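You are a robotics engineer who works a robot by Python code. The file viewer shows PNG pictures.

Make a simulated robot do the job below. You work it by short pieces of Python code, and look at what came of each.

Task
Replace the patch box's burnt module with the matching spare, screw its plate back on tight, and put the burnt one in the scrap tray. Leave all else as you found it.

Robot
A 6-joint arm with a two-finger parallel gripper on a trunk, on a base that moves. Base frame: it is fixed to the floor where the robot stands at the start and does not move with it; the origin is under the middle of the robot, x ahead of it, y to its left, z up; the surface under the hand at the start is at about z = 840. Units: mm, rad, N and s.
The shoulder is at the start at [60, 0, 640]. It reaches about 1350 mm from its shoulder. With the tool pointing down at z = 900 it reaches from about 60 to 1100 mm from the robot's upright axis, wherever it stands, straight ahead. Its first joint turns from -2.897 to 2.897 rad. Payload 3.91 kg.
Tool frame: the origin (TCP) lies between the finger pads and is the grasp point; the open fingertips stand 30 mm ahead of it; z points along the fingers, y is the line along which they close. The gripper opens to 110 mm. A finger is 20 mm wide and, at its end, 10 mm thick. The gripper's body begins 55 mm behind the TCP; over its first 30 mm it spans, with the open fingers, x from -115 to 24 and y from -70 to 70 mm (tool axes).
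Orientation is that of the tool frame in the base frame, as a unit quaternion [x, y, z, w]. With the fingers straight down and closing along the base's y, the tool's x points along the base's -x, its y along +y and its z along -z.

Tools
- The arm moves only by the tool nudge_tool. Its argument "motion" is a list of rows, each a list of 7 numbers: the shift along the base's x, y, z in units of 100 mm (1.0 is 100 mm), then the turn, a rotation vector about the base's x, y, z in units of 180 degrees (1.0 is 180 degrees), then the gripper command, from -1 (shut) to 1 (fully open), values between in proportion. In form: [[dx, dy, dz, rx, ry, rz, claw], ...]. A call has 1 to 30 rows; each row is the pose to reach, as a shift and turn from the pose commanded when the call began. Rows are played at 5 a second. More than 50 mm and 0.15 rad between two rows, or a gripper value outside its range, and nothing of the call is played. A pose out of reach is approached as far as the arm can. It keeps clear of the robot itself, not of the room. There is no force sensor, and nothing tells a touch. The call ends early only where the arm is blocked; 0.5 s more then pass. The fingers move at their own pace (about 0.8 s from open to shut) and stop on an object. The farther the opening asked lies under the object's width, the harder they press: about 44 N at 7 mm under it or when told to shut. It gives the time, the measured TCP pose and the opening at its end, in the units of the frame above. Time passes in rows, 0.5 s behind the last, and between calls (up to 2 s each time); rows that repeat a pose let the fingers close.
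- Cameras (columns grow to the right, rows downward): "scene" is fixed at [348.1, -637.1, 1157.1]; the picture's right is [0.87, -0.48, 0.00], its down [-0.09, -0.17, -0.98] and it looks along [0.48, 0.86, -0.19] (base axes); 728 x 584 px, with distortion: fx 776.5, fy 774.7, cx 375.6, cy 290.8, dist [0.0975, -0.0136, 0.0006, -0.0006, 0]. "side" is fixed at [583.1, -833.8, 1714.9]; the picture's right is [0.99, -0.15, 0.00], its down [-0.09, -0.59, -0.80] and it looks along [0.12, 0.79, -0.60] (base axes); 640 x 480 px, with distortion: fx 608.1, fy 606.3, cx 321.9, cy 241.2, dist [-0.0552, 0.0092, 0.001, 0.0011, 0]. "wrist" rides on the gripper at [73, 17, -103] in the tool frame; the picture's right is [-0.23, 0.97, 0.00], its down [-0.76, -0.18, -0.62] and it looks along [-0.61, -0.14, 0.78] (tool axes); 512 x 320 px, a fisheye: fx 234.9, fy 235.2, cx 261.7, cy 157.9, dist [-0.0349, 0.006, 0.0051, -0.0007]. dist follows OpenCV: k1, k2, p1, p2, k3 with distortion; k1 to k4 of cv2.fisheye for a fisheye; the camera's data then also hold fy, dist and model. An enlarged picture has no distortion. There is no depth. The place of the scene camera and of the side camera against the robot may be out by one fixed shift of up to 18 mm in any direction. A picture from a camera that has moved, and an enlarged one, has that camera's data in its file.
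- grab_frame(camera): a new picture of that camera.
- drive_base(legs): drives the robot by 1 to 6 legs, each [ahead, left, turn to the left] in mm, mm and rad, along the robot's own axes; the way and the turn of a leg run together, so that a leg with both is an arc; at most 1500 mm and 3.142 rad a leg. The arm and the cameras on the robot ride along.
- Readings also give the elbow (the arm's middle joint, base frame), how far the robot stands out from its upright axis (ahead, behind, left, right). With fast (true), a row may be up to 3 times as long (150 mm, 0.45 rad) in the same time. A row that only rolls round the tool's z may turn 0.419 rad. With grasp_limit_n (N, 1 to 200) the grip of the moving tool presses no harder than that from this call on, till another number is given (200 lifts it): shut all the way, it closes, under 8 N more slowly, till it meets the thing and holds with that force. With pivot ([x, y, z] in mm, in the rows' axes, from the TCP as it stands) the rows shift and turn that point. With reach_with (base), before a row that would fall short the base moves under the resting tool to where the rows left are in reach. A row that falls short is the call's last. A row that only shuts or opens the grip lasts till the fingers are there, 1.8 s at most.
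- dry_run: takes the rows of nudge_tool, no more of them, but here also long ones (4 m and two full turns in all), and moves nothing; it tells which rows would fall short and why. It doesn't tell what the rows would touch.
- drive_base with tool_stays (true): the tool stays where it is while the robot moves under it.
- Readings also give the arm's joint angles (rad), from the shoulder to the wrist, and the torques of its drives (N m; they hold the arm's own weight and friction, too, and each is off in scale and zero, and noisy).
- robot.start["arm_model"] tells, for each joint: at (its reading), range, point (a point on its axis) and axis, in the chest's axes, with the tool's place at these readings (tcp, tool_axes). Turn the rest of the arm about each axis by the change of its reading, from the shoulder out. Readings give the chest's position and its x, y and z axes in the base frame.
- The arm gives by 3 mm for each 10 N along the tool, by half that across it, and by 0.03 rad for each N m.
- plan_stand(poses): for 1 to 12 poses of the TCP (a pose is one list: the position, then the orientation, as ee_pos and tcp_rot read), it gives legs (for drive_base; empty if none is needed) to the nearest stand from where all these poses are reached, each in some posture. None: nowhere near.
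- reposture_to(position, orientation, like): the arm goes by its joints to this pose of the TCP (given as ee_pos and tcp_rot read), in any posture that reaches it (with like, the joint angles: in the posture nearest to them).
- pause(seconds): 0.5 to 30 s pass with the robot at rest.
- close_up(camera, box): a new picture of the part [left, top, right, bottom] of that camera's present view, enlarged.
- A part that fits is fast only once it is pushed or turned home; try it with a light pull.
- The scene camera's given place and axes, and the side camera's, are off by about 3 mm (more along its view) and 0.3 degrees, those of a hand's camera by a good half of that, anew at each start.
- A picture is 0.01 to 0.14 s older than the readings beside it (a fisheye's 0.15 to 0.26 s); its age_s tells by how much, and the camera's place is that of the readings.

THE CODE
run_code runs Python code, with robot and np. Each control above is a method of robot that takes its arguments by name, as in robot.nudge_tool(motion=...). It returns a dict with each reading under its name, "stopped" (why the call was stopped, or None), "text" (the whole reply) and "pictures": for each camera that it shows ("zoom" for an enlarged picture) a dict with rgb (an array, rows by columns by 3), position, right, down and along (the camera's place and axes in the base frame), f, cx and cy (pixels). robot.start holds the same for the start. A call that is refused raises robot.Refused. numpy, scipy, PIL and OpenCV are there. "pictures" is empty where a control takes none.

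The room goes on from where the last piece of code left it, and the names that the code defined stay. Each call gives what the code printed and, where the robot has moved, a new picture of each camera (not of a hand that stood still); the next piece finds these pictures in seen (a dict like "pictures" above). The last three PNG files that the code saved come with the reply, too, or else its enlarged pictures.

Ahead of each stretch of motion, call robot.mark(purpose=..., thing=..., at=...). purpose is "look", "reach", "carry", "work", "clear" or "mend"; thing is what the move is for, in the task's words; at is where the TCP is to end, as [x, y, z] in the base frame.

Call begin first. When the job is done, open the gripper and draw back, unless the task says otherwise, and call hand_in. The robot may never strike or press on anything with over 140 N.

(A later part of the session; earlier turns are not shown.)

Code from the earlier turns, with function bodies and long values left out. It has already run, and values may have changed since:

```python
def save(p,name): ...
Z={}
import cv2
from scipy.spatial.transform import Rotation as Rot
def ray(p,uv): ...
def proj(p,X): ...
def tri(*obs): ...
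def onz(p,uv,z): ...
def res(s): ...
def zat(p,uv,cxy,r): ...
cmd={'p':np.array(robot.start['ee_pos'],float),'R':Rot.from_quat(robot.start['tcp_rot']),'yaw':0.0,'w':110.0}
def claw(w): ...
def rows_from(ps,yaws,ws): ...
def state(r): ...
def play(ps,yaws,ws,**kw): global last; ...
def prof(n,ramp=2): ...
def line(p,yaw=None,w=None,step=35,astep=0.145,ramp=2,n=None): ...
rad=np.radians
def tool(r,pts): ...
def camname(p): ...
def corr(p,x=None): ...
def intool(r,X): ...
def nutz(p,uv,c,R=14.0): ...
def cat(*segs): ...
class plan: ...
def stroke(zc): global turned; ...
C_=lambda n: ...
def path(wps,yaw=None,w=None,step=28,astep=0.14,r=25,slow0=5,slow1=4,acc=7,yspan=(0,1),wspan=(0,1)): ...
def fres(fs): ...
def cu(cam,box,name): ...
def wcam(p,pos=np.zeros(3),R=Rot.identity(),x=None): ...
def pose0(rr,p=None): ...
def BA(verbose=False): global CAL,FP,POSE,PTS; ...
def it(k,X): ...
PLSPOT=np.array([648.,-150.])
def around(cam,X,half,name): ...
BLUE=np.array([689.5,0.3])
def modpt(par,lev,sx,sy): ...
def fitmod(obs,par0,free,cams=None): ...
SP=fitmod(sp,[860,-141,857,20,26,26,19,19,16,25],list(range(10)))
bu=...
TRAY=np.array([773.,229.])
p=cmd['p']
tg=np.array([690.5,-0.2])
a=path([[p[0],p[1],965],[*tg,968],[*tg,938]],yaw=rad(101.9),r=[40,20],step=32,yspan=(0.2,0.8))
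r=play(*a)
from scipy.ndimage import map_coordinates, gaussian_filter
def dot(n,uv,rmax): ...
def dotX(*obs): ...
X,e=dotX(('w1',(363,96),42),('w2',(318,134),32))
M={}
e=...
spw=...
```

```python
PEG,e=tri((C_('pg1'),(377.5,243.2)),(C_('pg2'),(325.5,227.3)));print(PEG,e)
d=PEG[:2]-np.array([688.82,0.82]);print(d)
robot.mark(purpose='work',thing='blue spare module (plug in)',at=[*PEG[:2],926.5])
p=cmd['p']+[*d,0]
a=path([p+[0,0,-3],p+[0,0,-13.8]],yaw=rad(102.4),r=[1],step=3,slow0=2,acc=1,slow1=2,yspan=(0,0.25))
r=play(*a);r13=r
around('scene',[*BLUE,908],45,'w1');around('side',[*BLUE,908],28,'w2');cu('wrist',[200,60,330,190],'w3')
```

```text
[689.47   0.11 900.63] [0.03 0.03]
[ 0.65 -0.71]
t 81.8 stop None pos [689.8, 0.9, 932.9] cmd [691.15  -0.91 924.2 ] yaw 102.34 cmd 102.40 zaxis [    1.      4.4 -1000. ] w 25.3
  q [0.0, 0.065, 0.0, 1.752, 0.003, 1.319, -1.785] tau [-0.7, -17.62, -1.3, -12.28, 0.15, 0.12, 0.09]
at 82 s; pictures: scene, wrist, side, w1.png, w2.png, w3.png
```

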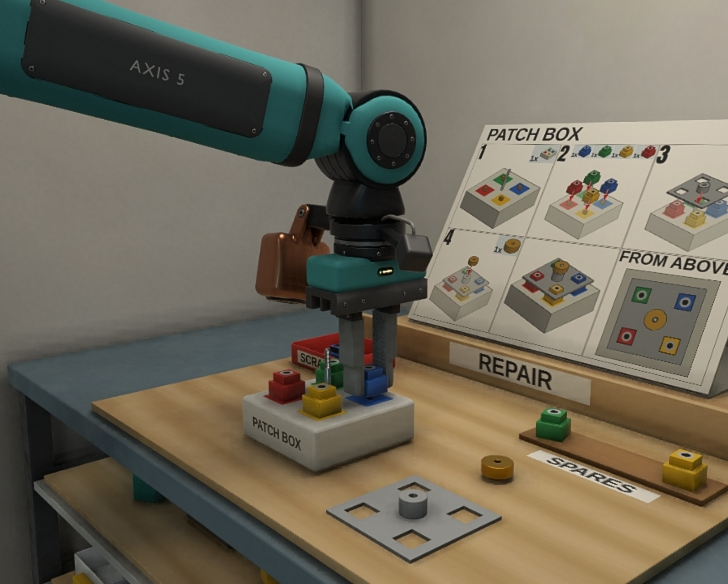

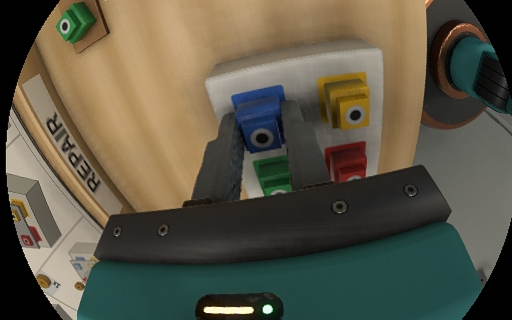

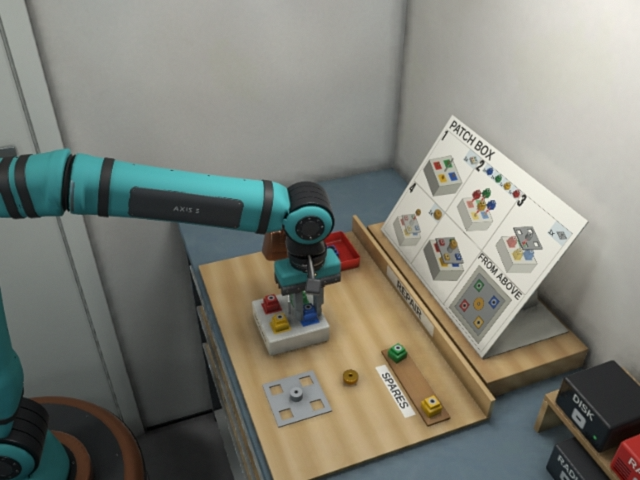

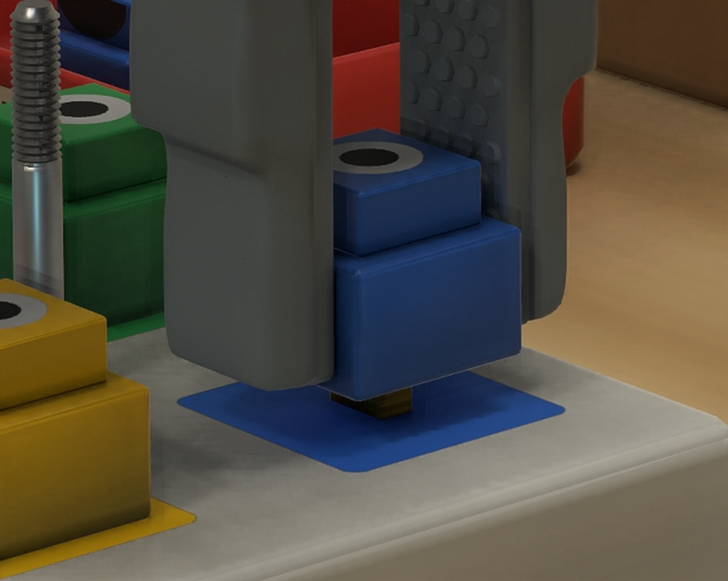

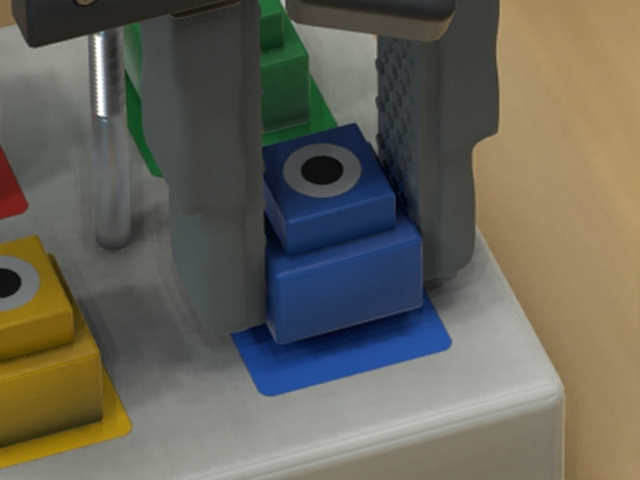

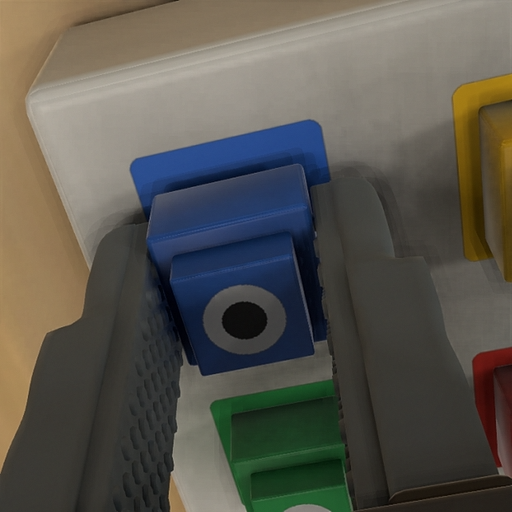

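```python
X,e=dotX(('w1',(368,157),42),('w2',(322,170),32));print('spare top',X,e,X-PEG)
spw=[('w1','top',-1,-1,(355,193)),('w1','top',1,-1,(481,162)),('w1','top',1,1,(379,128)),('w1','sh',-1,-1,(356,271)),('w1','sh',1,-1,(521,228)),('w1','bot',-1,-1,(357,401)),('w1','bot',1,-1,(520,353)),('w1','c',0,0,dot('w1',(368,157),42)),
('w2','top',-1,-1,(286,219)),('w2','top',1,-1,(396,194)),('w2','top',1,1,(357,123)),('w2','sh',-1,-1,(274,274)),('w2','sh',1,-1,(422,237)),('w2','bot',-1,-1,(276,345)),('w2','bot',1,-1,(422,307)),('w2','c',0,0,dot('w2',(322,170),32))]
fitmod(spw,np.r_[689,0,901,12,SP[4:]],[0,1,2,3])
Z['w1a']=Z['w1'];Z['w2a']=Z['w2']
# the burnt module as it sat, against the yellow one in the same pictures
print(dotX(('u1',(8,310),30),('u2',(8,283),25)) if False else '')
bu5=fitmod([o for o in bu],np.r_[689,0,894,12,SP[4:]],[0,1,2,3])
for n,uv in [('u1',(37,5)),('w1',(36,5))]: print(n,onz(C_(n),uv,942.5))
```

```text
spare top [689.27   0.14 924.87] [0.01 0.01] [-0.2   0.03 24.24]
fit [689.34   0.27 900.69  11.71  25.41  25.16  18.6   18.53  15.71  24.13] rms 0.21

fit [689.88   0.36 893.86  12.26  25.41  25.16  18.6   18.53  15.71  24.13] rms 0.30
u1 [656.72  22.06 942.5 ]
w1 [656.62  22.12 942.5 ]
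at 82 s; pictures: none, as the robot has not moved
```

```python
TC=lambda n:wcam(Z[n])
def onzt(n,uv,zt):
    o,d=ray(TC(n),uv);return o+d*(zt-o[2])/d[2]
off=onzt('w3',dot('w3',(244,320),34),32.3-24.1);print('spare in tool',off)
R0=Rot.from_euler('z',cmd['yaw'])*Rot.from_quat([0,1,0,0]);R1=Rot.from_euler('z',rad(12.7))*Rot.from_quat([0,1,0,0])
d=(R0.apply(off)-R1.apply(off));print(d)
robot.mark(purpose='mend',thing='blue spare module (turn its slot to the peg)',at=[*PEG[:2],935])
p=np.array([cmd['p'][0]+d[0]+0.15,cmd['p'][1]+d[1],933.6])
r=plan().go([*cmd['p'][:2],929],n=1).go(p,n=1).go(yaw=rad(12.7),astep=0.3).run();r14=r
around('scene',[*BLUE,908],45,'w1');around('side',[*BLUE,908],28,'w2');cu('wrist',[200,60,330,190],'w3')
```

```text
spare in tool [ 0.31 -0.24  8.2 ]
[0.54 0.05 0.  ]
t 84.4 stop None pos [691.3, -0.2, 935.4] cmd [691.84  -0.86 933.6 ] yaw 12.97 cmd 12.70 zaxis [   -2.2     1.8 -1000. ] w 25.3
  q [0.0, 0.063, 0.0, 1.747, 0.002, 1.326, -0.225] tau [0.25, -27.85, -0.98, -20.71, 0.04, -0.16, 0.11]
at 84 s; pictures: scene, wrist, side, w1.png, w2.png, w3.png
```

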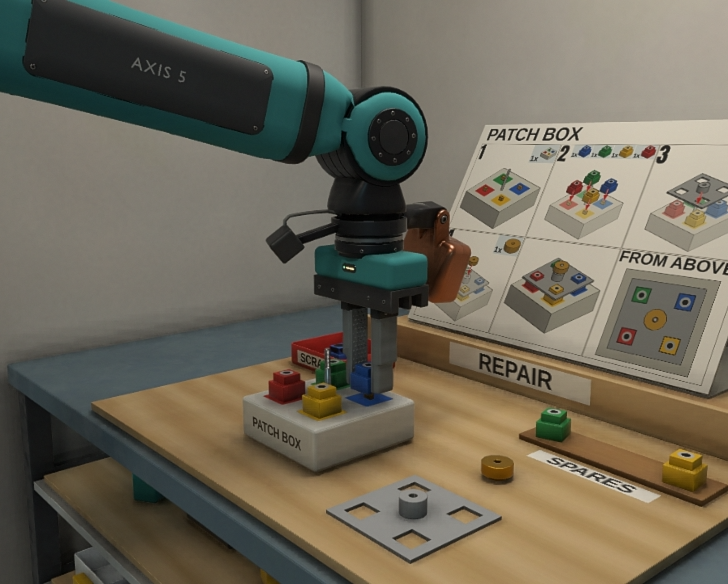

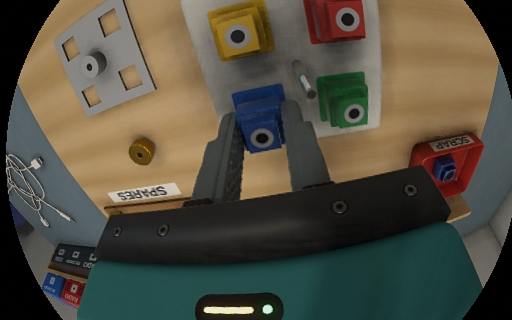

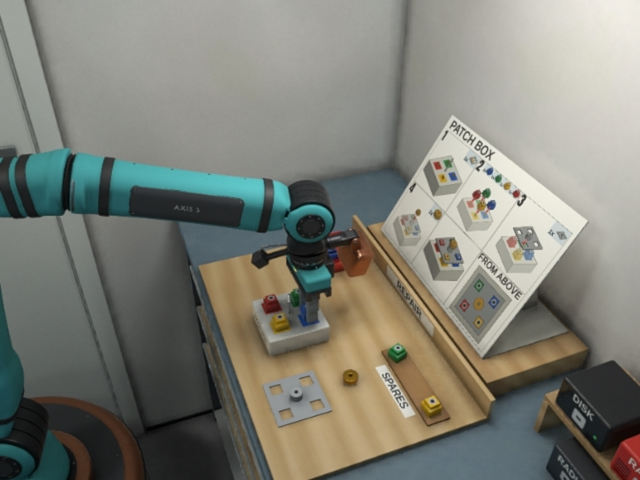

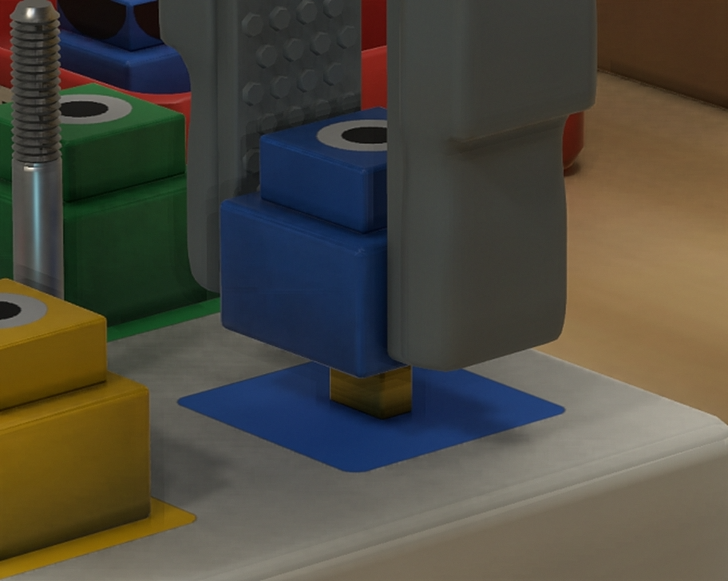

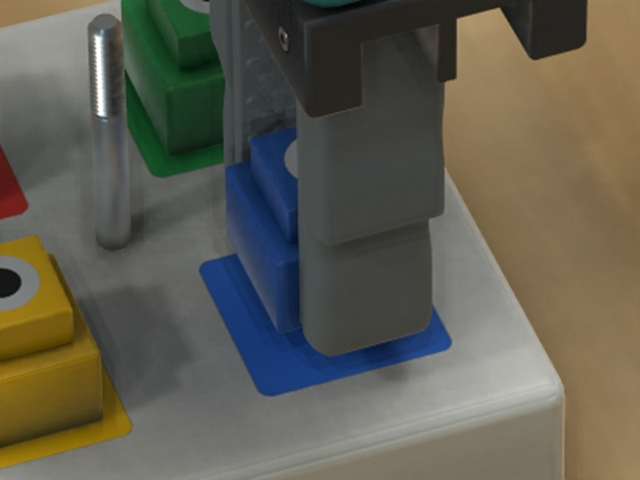

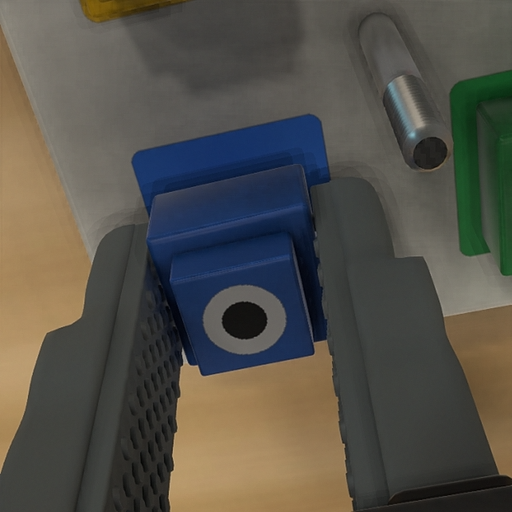

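```python
spw=[('w1','top',-1,1,(260,137)),('w1','top',-1,-1,(365,171)),('w1','sh',-1,1,(221,203)),('w1','sh',-1,-1,(360,250)),('w1','bot',-1,1,(222,327)),('w1','bot',-1,-1,(360,379)),('w1','in',-1,-1,(365,233)),('w1','c',0,0,(369,134.5)),
('w2','top',-1,1,(252,139)),('w2','top',-1,-1,(290,208)),('w2','sh',-1,1,(226,169)),('w2','sh',-1,-1,(278,264)),('w2','bot',-1,-1,(279,334)),('w2','in',-1,-1,(291,242))]
q=fitmod(spw,np.r_[689,0,904,12,SP[4:]],[0,1,2,3]);print(q[:3]-PEG)
```

```text
fit [689.53   0.33 903.39  13.57  25.41  25.16  18.6   18.53  15.71  24.13] rms 0.27
[0.06 0.22 2.76]
at 84 s; pictures: none, as the robot has not moved
```

```python
robot.mark(purpose='work',thing='blue spare module (plug in)',at=[*PEG[:2],926.5])
a=path([[cmd['p'][0],cmd['p'][1]-0.15,924.2]],step=3,slow0=2,acc=1,slow1=2)
r=play(*a);r15=r
around('scene',[*BLUE,908],45,'w1');around('side',[*BLUE,908],28,'w2');cu('wrist',[200,60,330,190],'w3')
```

```text
t 85.6 stop None pos [690.8, 0.5, 929.7] cmd [691.84  -1.01 924.2 ] yaw 12.97 cmd 12.70 zaxis [   -4.2     1.5 -1000. ] w 25.3
  q [0.0, 0.068, 0.0, 1.756, 0.002, 1.318, -0.227] tau [0.38, -22.51, -0.63, -17.97, -0.09, -1.29, 0.08]
at 86 s; pictures: scene, wrist, side, w1.png, w2.png, w3.png
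```

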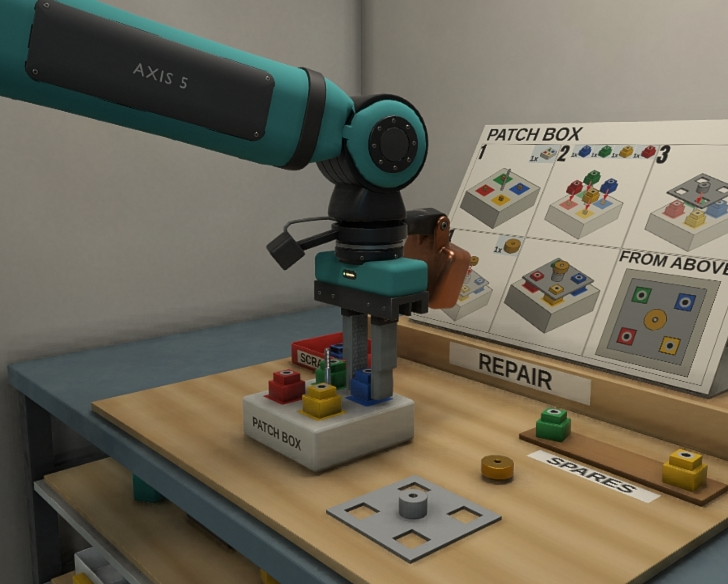

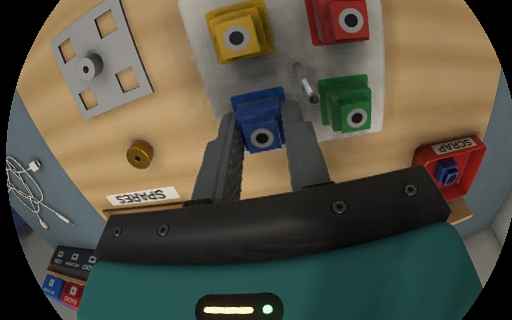

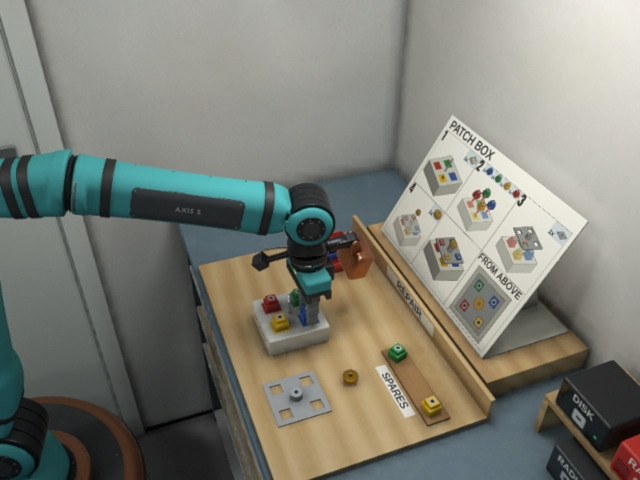

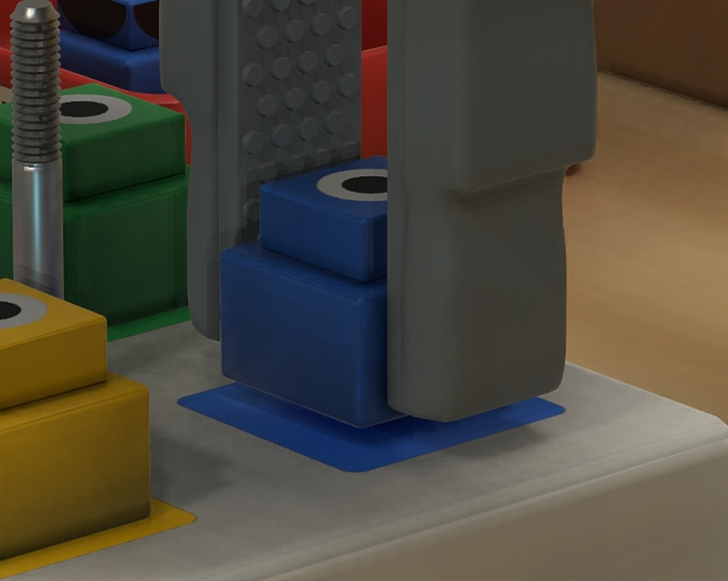

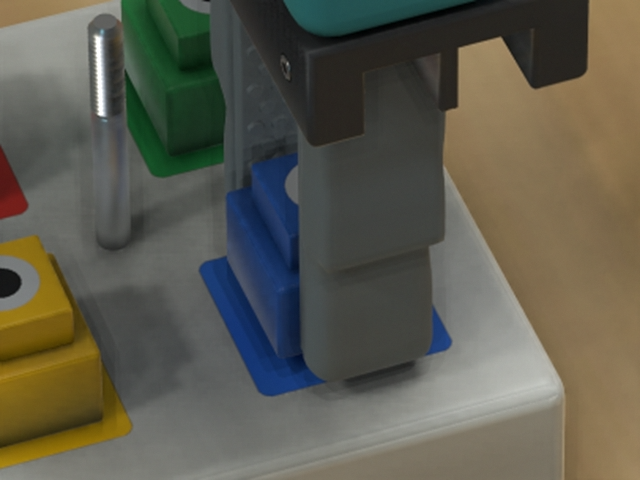

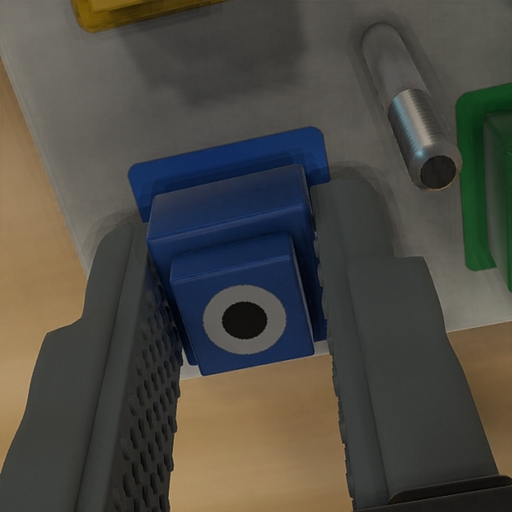

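```python
a=path([[cmd['p'][0],cmd['p'][1],916]],step=3,slow0=2,acc=1,slow1=2)
r=play(*a);r16=r
around('scene',[*BLUE,908],45,'w1');around('side',[*BLUE,908],28,'w2');cu('wrist',[200,60,330,190],'w3')
```

```text
t 86.5 stop None pos [690.5, -1.0, 926.7] cmd [691.84  -1.01 916.  ] yaw 12.97 cmd 12.70 zaxis [   -0.2     2.  -1000. ] w 25.3
  q [0.0, 0.068, 0.0, 1.761, 0.002, 1.307, -0.227] tau [-0.85, -17.44, -0.45, -11.51, 0.08, -0.61, 0.15]
at 87 s; pictures: scene, wrist, side, w1.png, w2.png, w3.png
```

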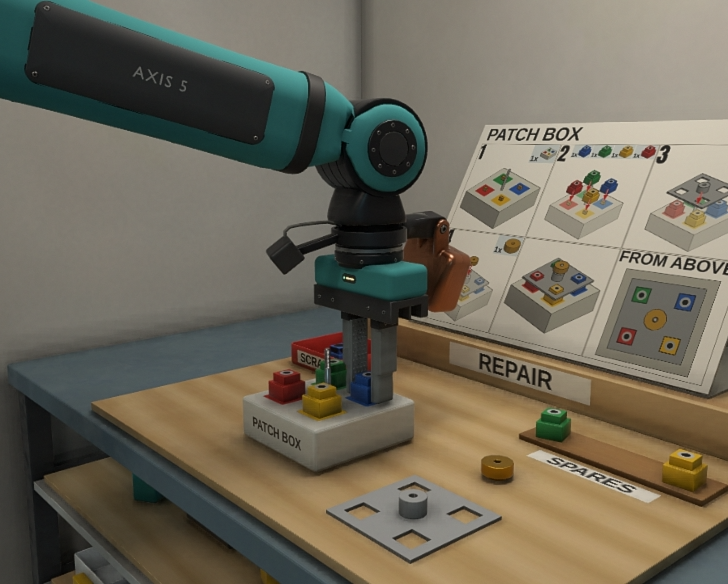

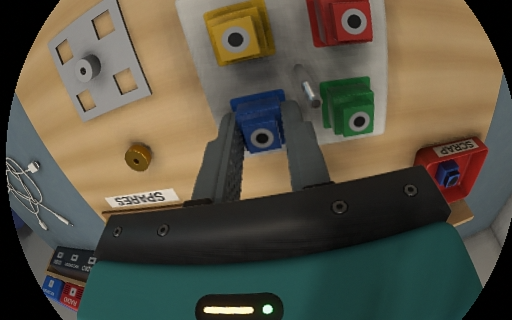

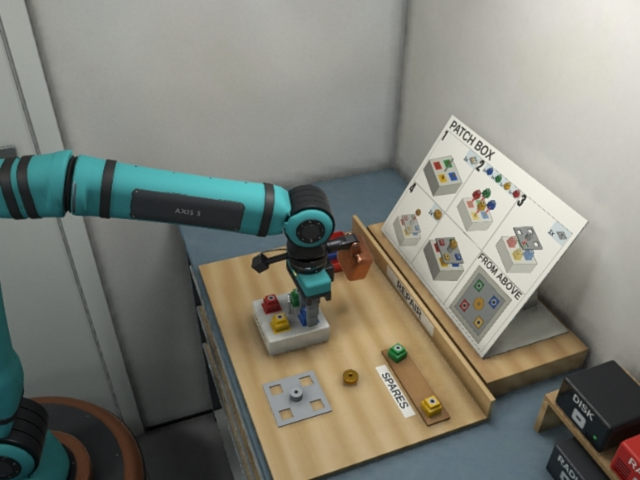

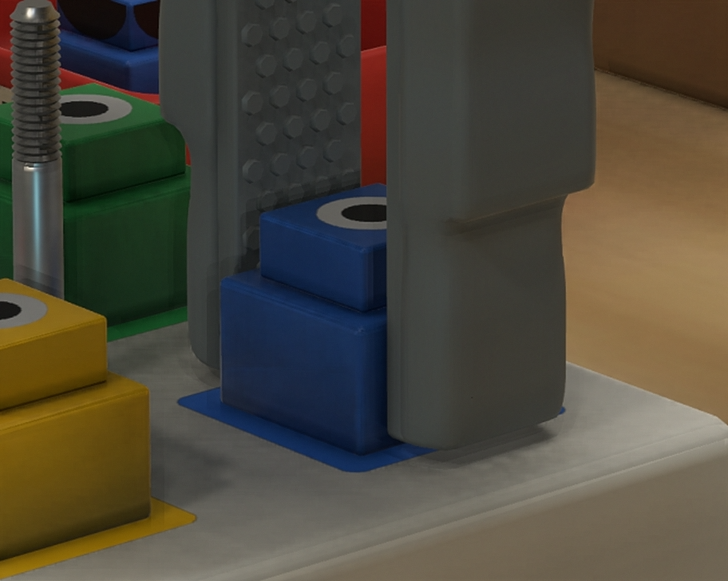

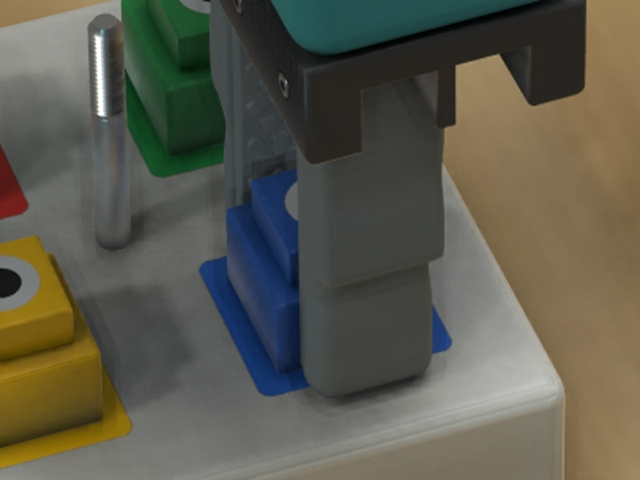

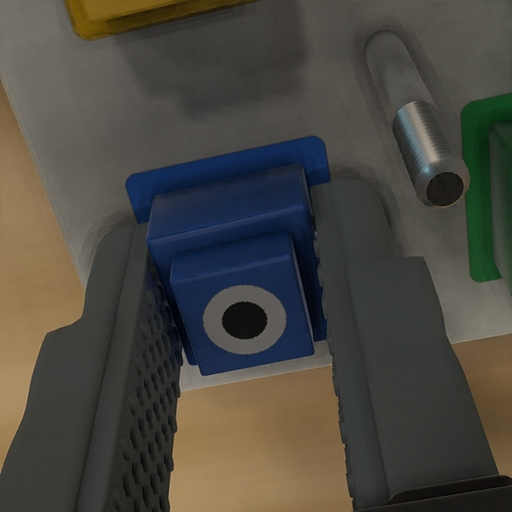

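```python
a=path([[cmd['p'][0],cmd['p'][1],927.0]],step=5,slow0=4,acc=2,slow1=2)
r=play(*a);r17=r
around('scene',[*BLUE,908],45,'w1');around('scene',[*PLSPOT,865],100,'q1');around('side',[*PLSPOT,860],45,'q2')
```

```text
t 87.5 stop None pos [690.9, -0.9, 926.8] cmd [691.84  -1.01 927.  ] yaw 12.97 cmd 12.70 zaxis [   -4.2     1.5 -1000. ] w 25.3
  q [0.0, 0.068, 0.0, 1.759, 0.002, 1.314, -0.227] tau [0.41, -29.71, -0.49, -23.56, 0.0, -1.18, 0.09]
at 87 s; pictures: scene, wrist, side, w1.png, q1.png, q2.png
```

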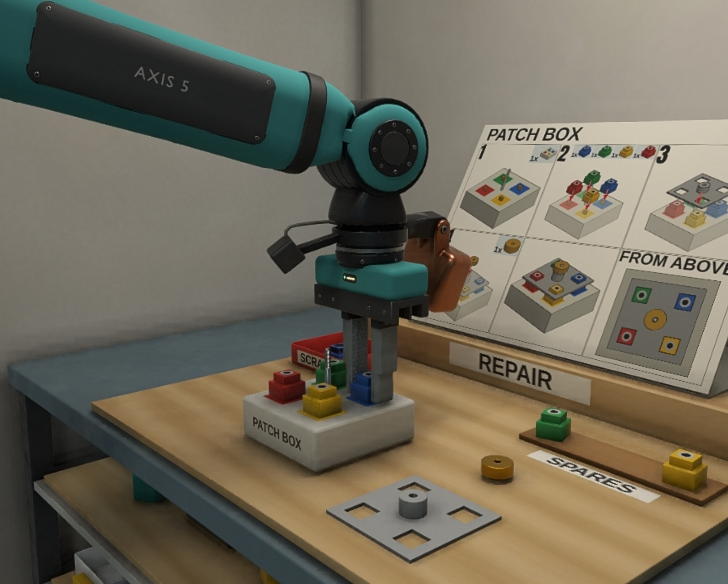

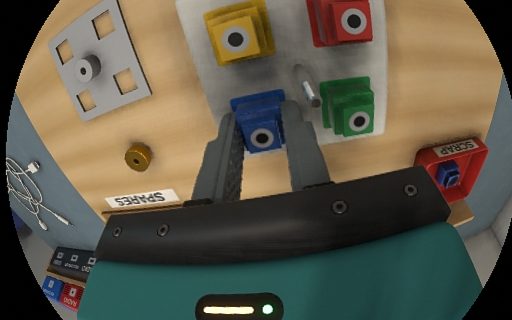

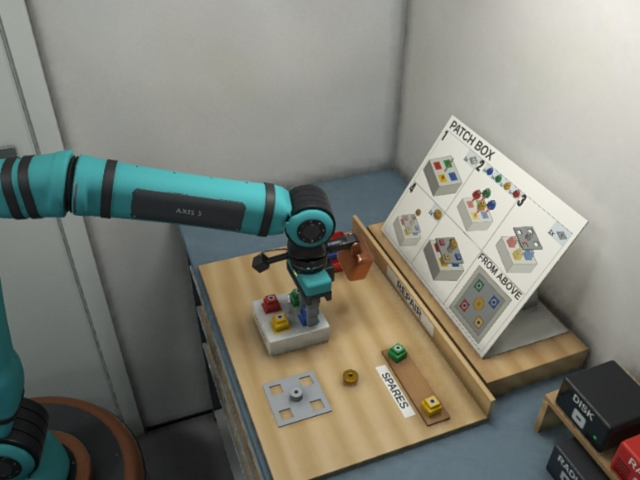

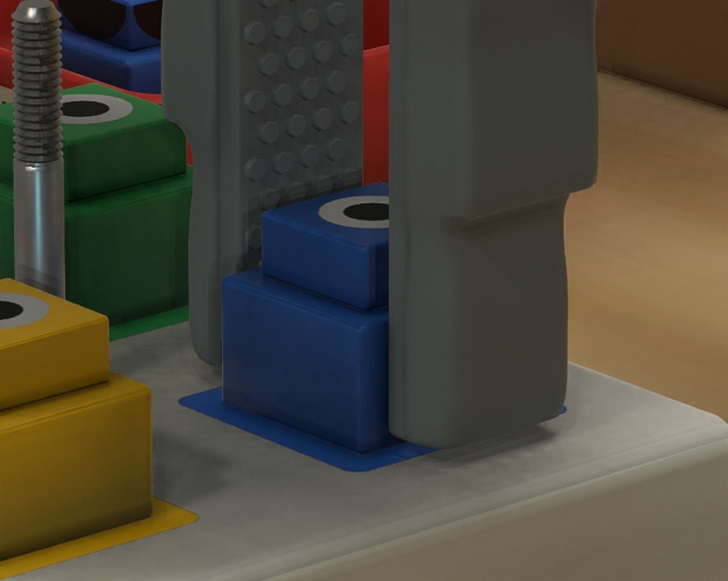

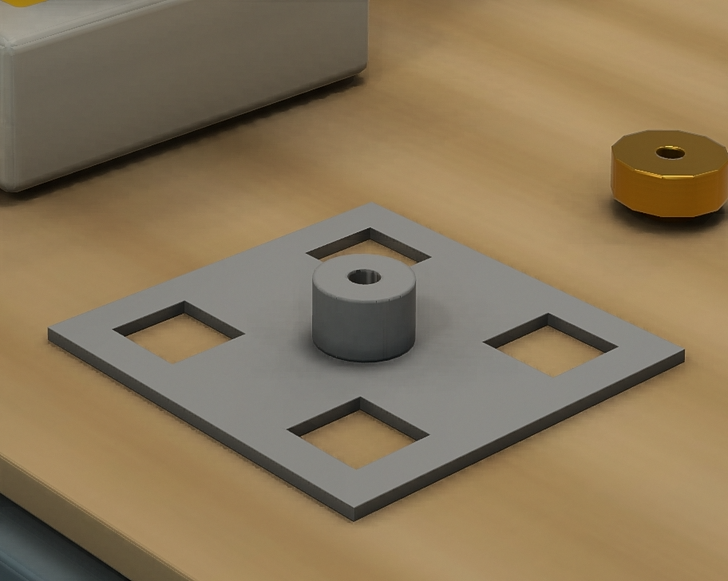

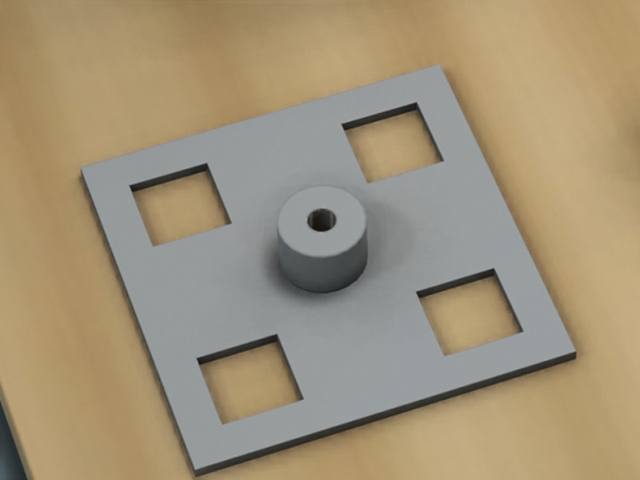

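```python
HUB,e=tri((C_('q1'),(364,276)),(C_('q2'),(321.5,219.5)));print(HUB,e)
robot.mark(purpose='clear',thing='blue spare module',at=[*BLUE,927])
r=plan().grip(38).run()
robot.mark(purpose='reach',thing='plate',at=[*HUB[:2],888])
p=cmd['p'];tg=HUB[:2]+[0.9,-0.7]
a=path([[p[0],p[1],975],[*tg,965],[*tg,887.2]],yaw=rad(102),r=[20,45],yspan=(0.2,0.9),astep=0.147)
print(len(a[0]),robot.dry_run(motion=rows_from(*a))['text'])
r=play(*a);r18=r
around('scene',[*HUB[:2],868],50,'x1');around('side',[*HUB[:2],868],28,'x2');cu('wrist',[190,50,340,200],'x3')
```

```text
[ 647.74 -149.74  869.08] [0.09 0.09]
t 88.3 stop None pos [691.6, 1.1, 927.8] cmd [691.84  -1.01 927.  ] yaw 12.74 cmd 12.70 zaxis [   -1.8    -2.2 -1000. ] w 38.3
  q [0.0, 0.068, 0.0, 1.756, -0.002, 1.316, -0.22] tau [-0.82, -28.34, -0.8, -20.52, 0.08, -0.24, 0.15]
18 every row is in reach
t 92.4 stop None pos [647.1, -149.9, 889.1] cmd [ 648.64 -150.44  887.2 ] yaw 101.93 cmd 102.00 zaxis [    3.8     4.7 -1000. ] w 38.3
  q [0.253, 0.04, 0.0, 1.861, 0.005, 1.236, -2.033] tau [0.65, -26.19, -0.43, -20.02, 0.01, 0.06, 0.22]
at 92 s; pictures: scene, wrist, side, x1.png, x2.png, x3.png
```

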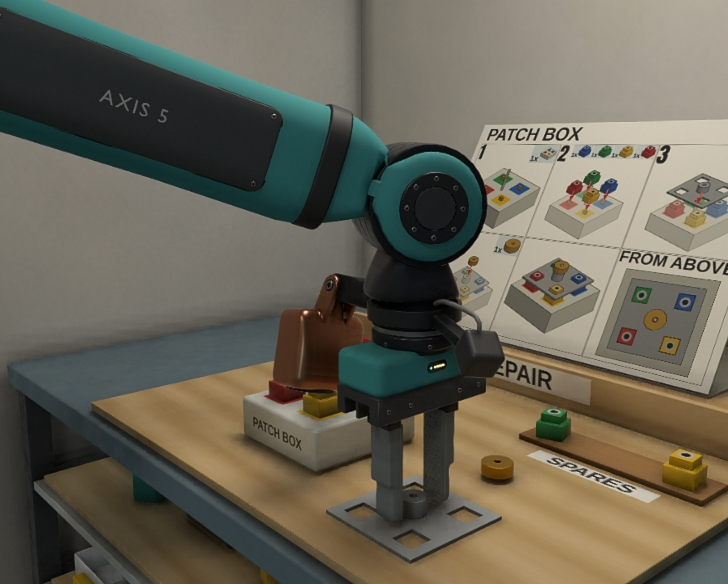

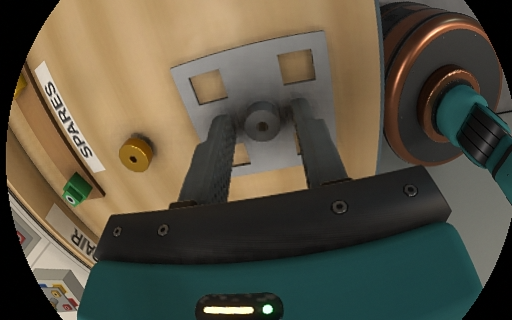

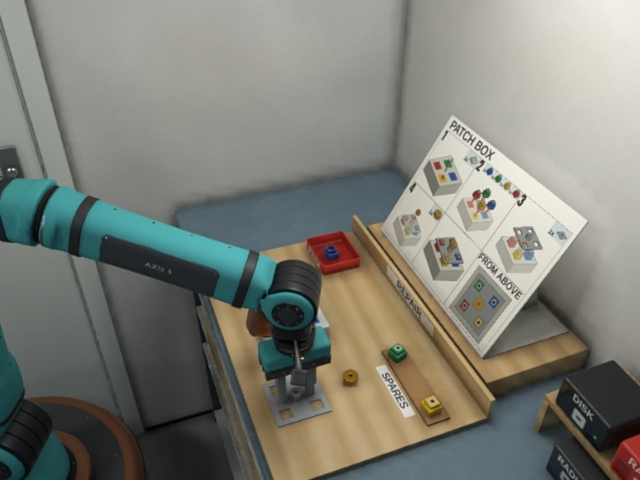

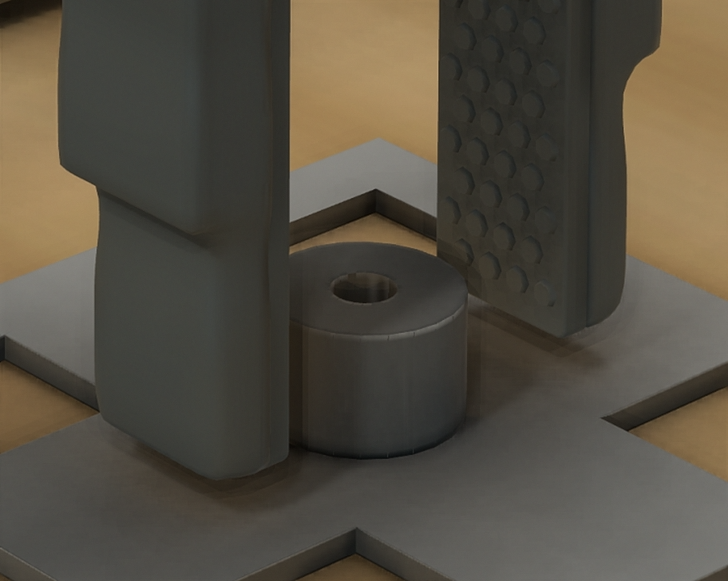

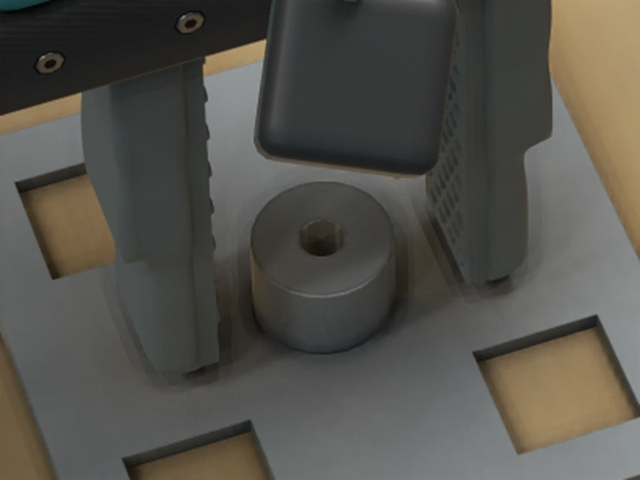

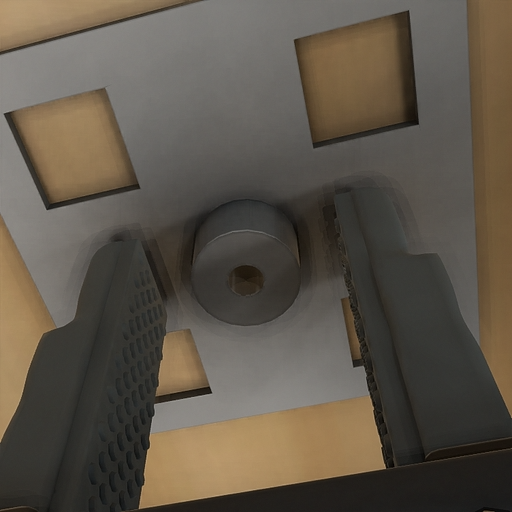

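```python
r=plan().grip(0).run()
robot.mark(purpose='carry',thing='plate',at=[656.7,22.1,985])
p=cmd['p'];tg=np.array([657.8,21.3])
a=path([[p[0],p[1],998],[*tg,998],[*tg,983.5]],yaw=rad(102.2),r=[45,10],yspan=(0.2,0.8))
print(np.array(a[0]))
r=play(*a);r19=r
cu('scene',[245,305,415,441],'p2');cu('side',[245,262,345,337],'p3');cu('wrist',[170,40,350,200],'p4')
```

```text
t 93.0 stop None pos [647.1, -149.9, 888.6] cmd [ 648.64 -150.44  887.2 ] yaw 101.93 cmd 102.00 zaxis [    3.8     4.7 -1000. ] w 20.5
  q [0.253, 0.04, 0.0, 1.861, 0.005, 1.234, -2.033] tau [0.23, -26.31, -0.63, -19.27, 0.12, 0.01, 0.07]
[[ 648.64 -150.44  892.  ]
 [ 648.64 -150.44  903.52]
 [ 648.64 -150.44  921.76]
 [ 648.64 -150.44  946.73]
 [ 648.8  -147.36  973.28]
 [ 649.72 -130.26  993.02]
 [ 651.11 -104.13  998.  ]
 [ 652.54  -77.29  998.  ]
 [ 653.97  -50.44  998.  ]
 [ 655.41  -23.6   998.  ]
 [ 656.68    0.37  998.  ]
 [ 657.59   17.39  996.59]
 [ 657.8    21.3   987.34]
 [ 657.8    21.3   983.5 ]]
t 96.9 stop None pos [656.6, 21.2, 985.3] cmd [657.8  21.3 983.5] yaw 102.34 cmd 102.20 zaxis [    0.    -0. -1000.] w 20.5
  q [-0.037, -0.002, 0.0, 1.73, 0.0, 1.408, -1.749] tau [1.66, -25.99, -0.82, -20.93, 0.12, -0.08, 0.18]
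at 97 s; pictures: scene, wrist, side, p2.png, p3.png, p4.png
```

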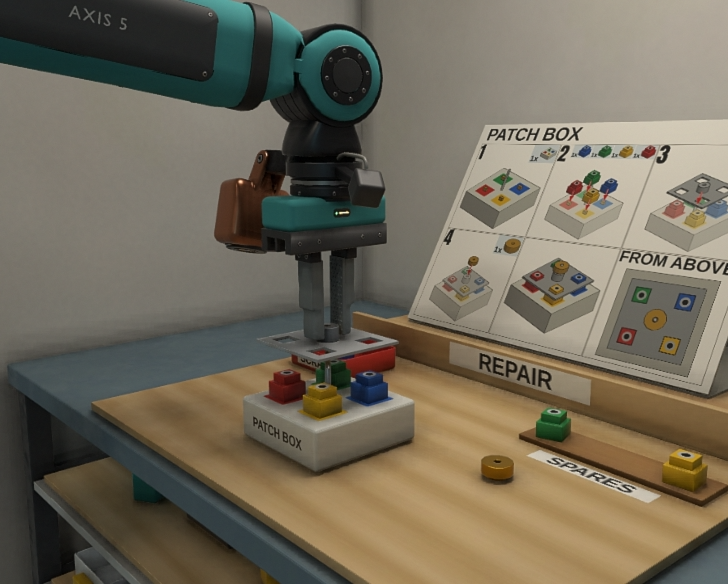

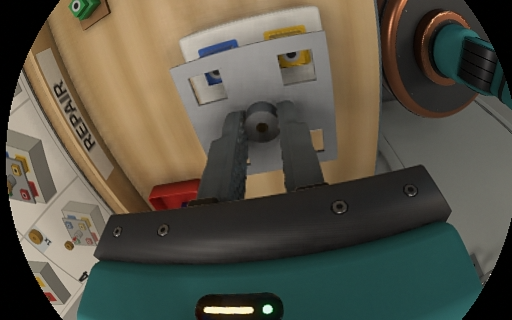

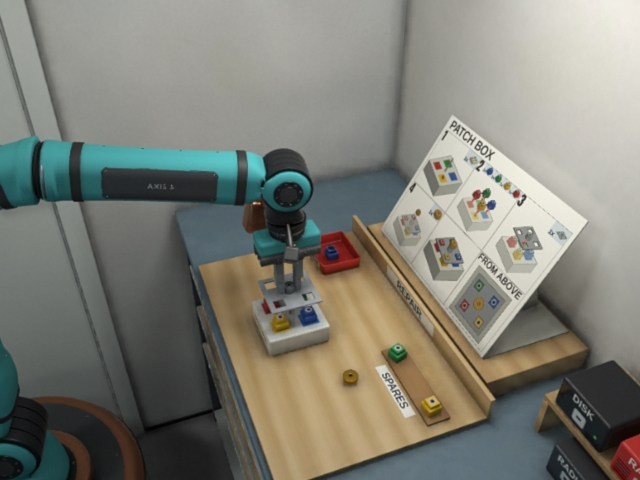

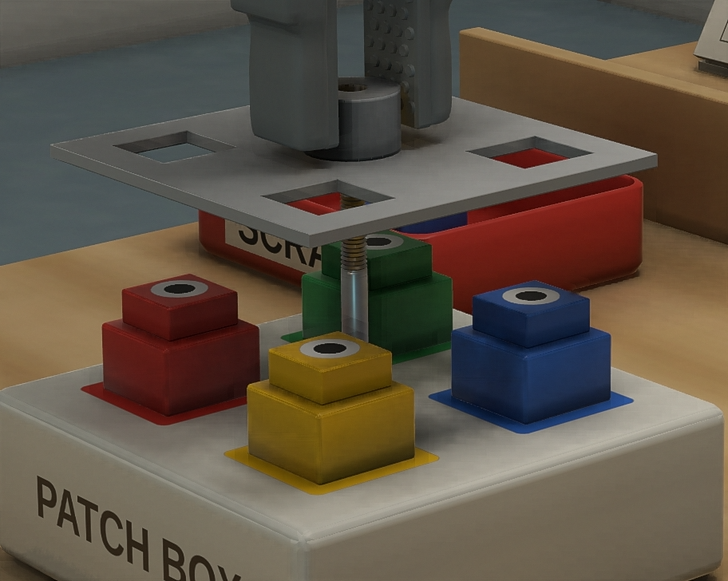

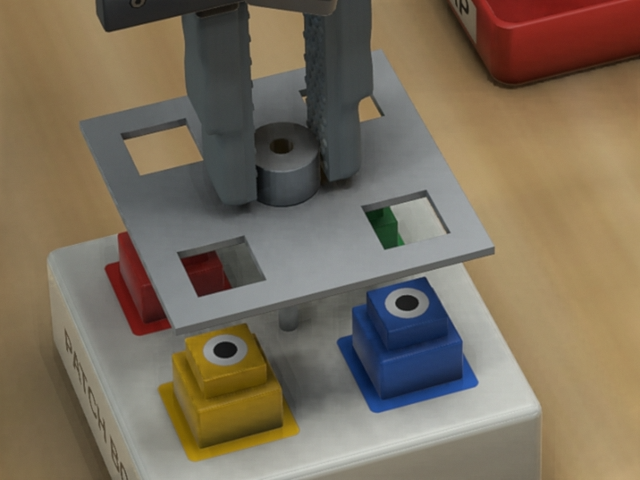

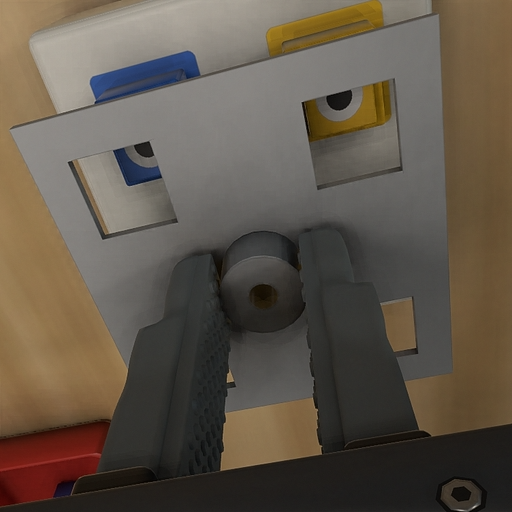

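```python
pc={}
for k,a_,b_ in [('yel',(310,235),(174,328)),('blue',(658,153),(495,248)),('red',(51,145),(80,121))]:
    pc[k],e=tri((C_('p2'),a_),(C_('p3'),b_));print(k,pc[k],e)
ang=lambda v:np.degrees(np.arctan2(v[1],v[0]))
print('plate centre',(pc['blue']+pc['red'])/2,'yaw',ang(pc['blue']-pc['red'])+45,ang(pc['blue']-pc['yel']))
print('hub hole',*tri((C_('p2'),(352,88)),(C_('p3'),(281,146))))
my,e1=dotX(('p2',(330,348),26),('p3',(226,349),18));mb,e2=dotX(('p2',(531,296),26),('p3',(407,303),18))
print(my,mb,e1,e2,ang(mb-my));dv=(mb-my)[:2];print('box centre',(my+mb)[:2]/2+np.array([-dv[1],dv[0]])/2)
print('stud earlier',tri((C_('bx1'),(327,62)),(C_('bx2'),(292,133))),'mods earlier',(M['yel']+M['grn'])/2,M['yel'])
```

```text
yel [620.   -35.81 951.87] [0.15 0.15]
blue [713.66 -15.64 951.56] [0.3 0.3]
red [599.52  57.9  951.16] [0.11 0.11]
plate centre [656.59  21.13 951.36] yaw 12.20636848693161 12.151812584303762
hub hole [656.55  21.37 965.38] [0.07 0.07]
[635.09 -11.59 918.33] [690.01   0.41 918.13] [0.05 0.05] [0.01 0.01] 12.325351848554874
box centre [656.55  21.88]
stud earlier (array([656.06,  21.68, 942.75]), array([0.03, 0.03])) mods earlier [656.07  21.88 918.15] [634.63 -11.52 918.32]
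at 97 s; pictures: none, as the robot has not moved
```

```python
robot.mark(purpose='carry',thing='plate',at=[656.6,21.8,946])
p=cmd['p']+[0,0.6,0]
a=path([p+[0,0,-3],[p[0],p[1],943.6]],yaw=rad(102.3),r=[1],step=6,slow0=2,acc=1,slow1=2,yspan=(0,0.2))
r=play(*a);r20=r
cu('scene',[230,320,430,480],'m5');cu('side',[245,262,345,337],'p3');cu('wrist',[170,40,350,200],'p4')
```

```text
t 99.1 stop None pos [655.3, 22.4, 946.7] cmd [657.8  21.9 943.6] yaw 102.18 cmd 102.30 zaxis [    4.4    -1.  -1000. ] w 20.5
  q [-0.037, 0.005, 0.0, 1.792, 0.0, 1.337, -1.747] tau [-0.71, -21.49, -0.27, -17.26, 0.27, 0.39, -0.02]
at 99 s; pictures: scene, wrist, side, m5.png, p3.png, p4.png
```

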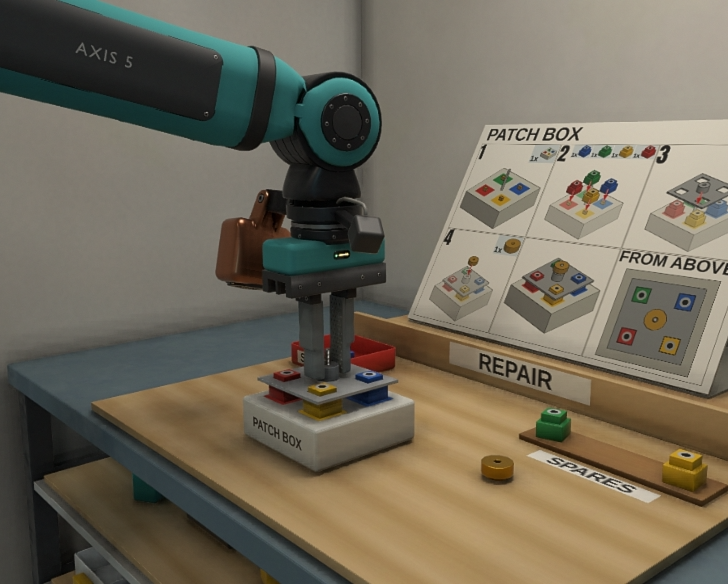

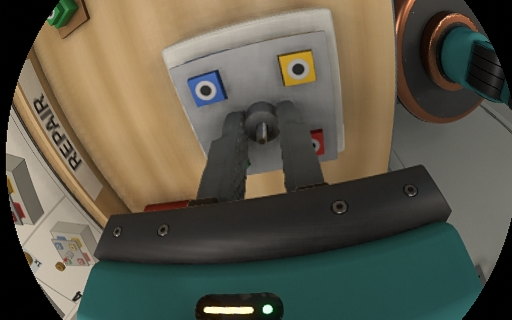

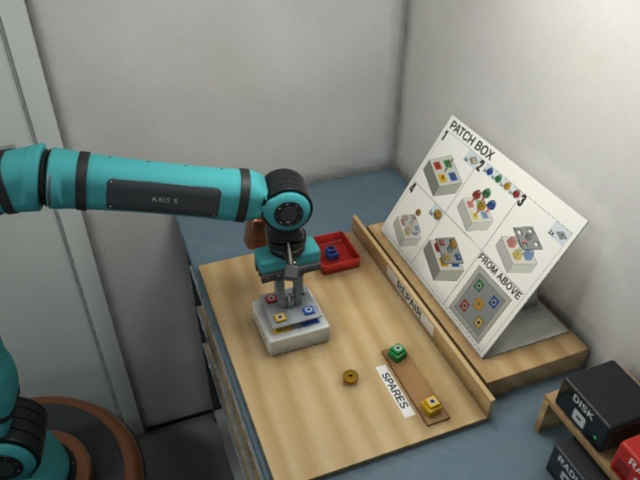

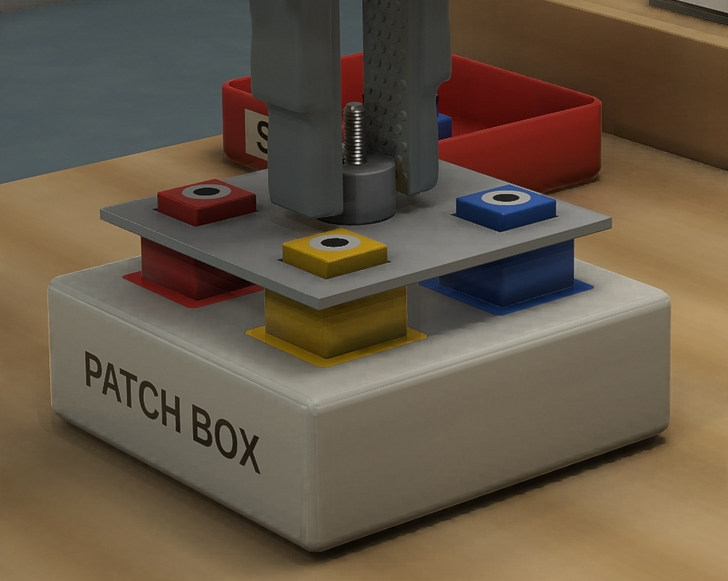

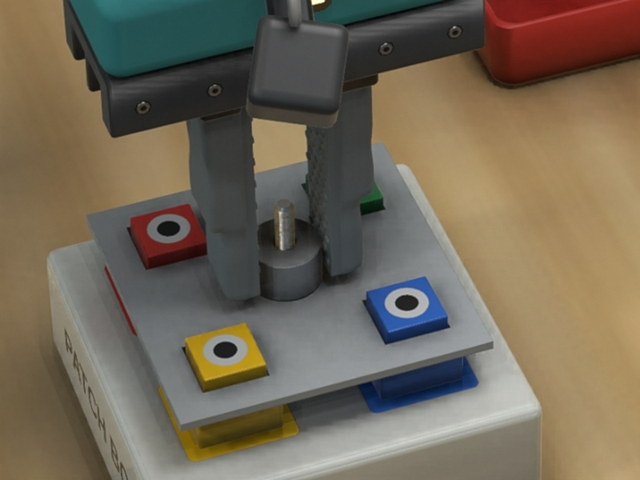

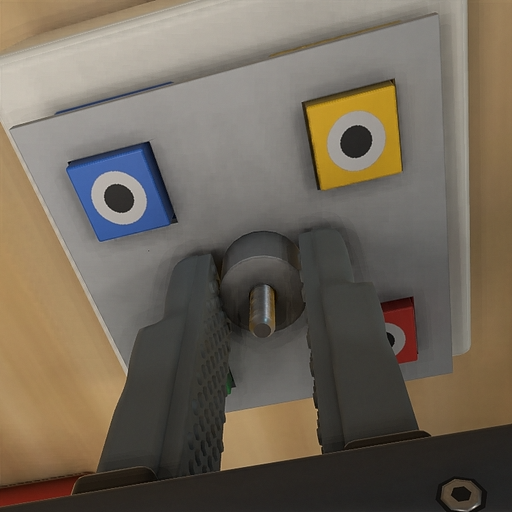

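```python
robot.mark(purpose='clear',thing='plate',at=[656.6,21.8,946])
r=plan().go(cmd['p']+[0,0,1.5],w=38,n=1).run()
cu('scene',[230,320,430,480],'m5');cu('side',[245,262,345,337],'p3')
NUT=PTS['nutp']
robot.mark(purpose='reach',thing='thumb nut of the plate',at=[*NUT[:2],885])
p=cmd['p'];tg=NUT[:2]+[0.9,-0.6]
a=path([[p[0],p[1],997],[*tg,980],[*tg,884]],yaw=rad(145),w=42,r=[18,45],yspan=(0.2,0.85),wspan=(0.2,0.8))
print(np.array(a[0]))
r=play(*a);r21=r
cu('wrist',[220,85,306,171],'y3');cu('scene',[300,338,360,386],'a4');cu('side',[262,277,322,322],'a5')
```

```text
t 99.7 stop None pos [656.9, 23.6, 946.8] cmd [657.8  21.9 945.1] yaw 102.18 cmd 102.30 zaxis [    2.8     0.3 -1000. ] w 37.7
  q [-0.038, 0.005, 0.0, 1.794, 0.002, 1.335, -1.747] tau [0.83, -24.58, -1.01, -21.11, 0.05, 0.04, 0.07]
[[ 657.8    21.9   949.83]
 [ 657.8    21.9   961.17]
 [ 657.8    21.9   979.13]
 [ 665.33    9.84  995.36]
 [ 679.29  -12.51  993.01]
 [ 693.25  -34.86  990.41]
 [ 707.2   -57.2   987.82]
 [ 721.16  -79.55  985.23]
 [ 734.9  -101.55  980.44]
 [ 745.58 -118.65  964.09]
 [ 749.21 -124.46  938.83]
 [ 749.28 -124.58  915.2 ]
 [ 749.28 -124.58  898.18]
 [ 749.28 -124.58  887.78]
 [ 749.28 -124.58  884.  ]]
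t 103.6 stop None pos [747.7, -123.1, 885.1] cmd [ 749.28 -124.58  884.  ] yaw 144.98 cmd 145.00 zaxis [    0.6     1.9 -1000. ] w 41.2
  q [0.18, 0.192, 0.0, 1.682, 0.002, 1.264, -2.71] tau [-1.21, -35.91, -0.88, -20.81, 0.12, 0.18, 0.11]
at 104 s; pictures: scene, wrist, side, y3.png, a4.png, a5.png
```

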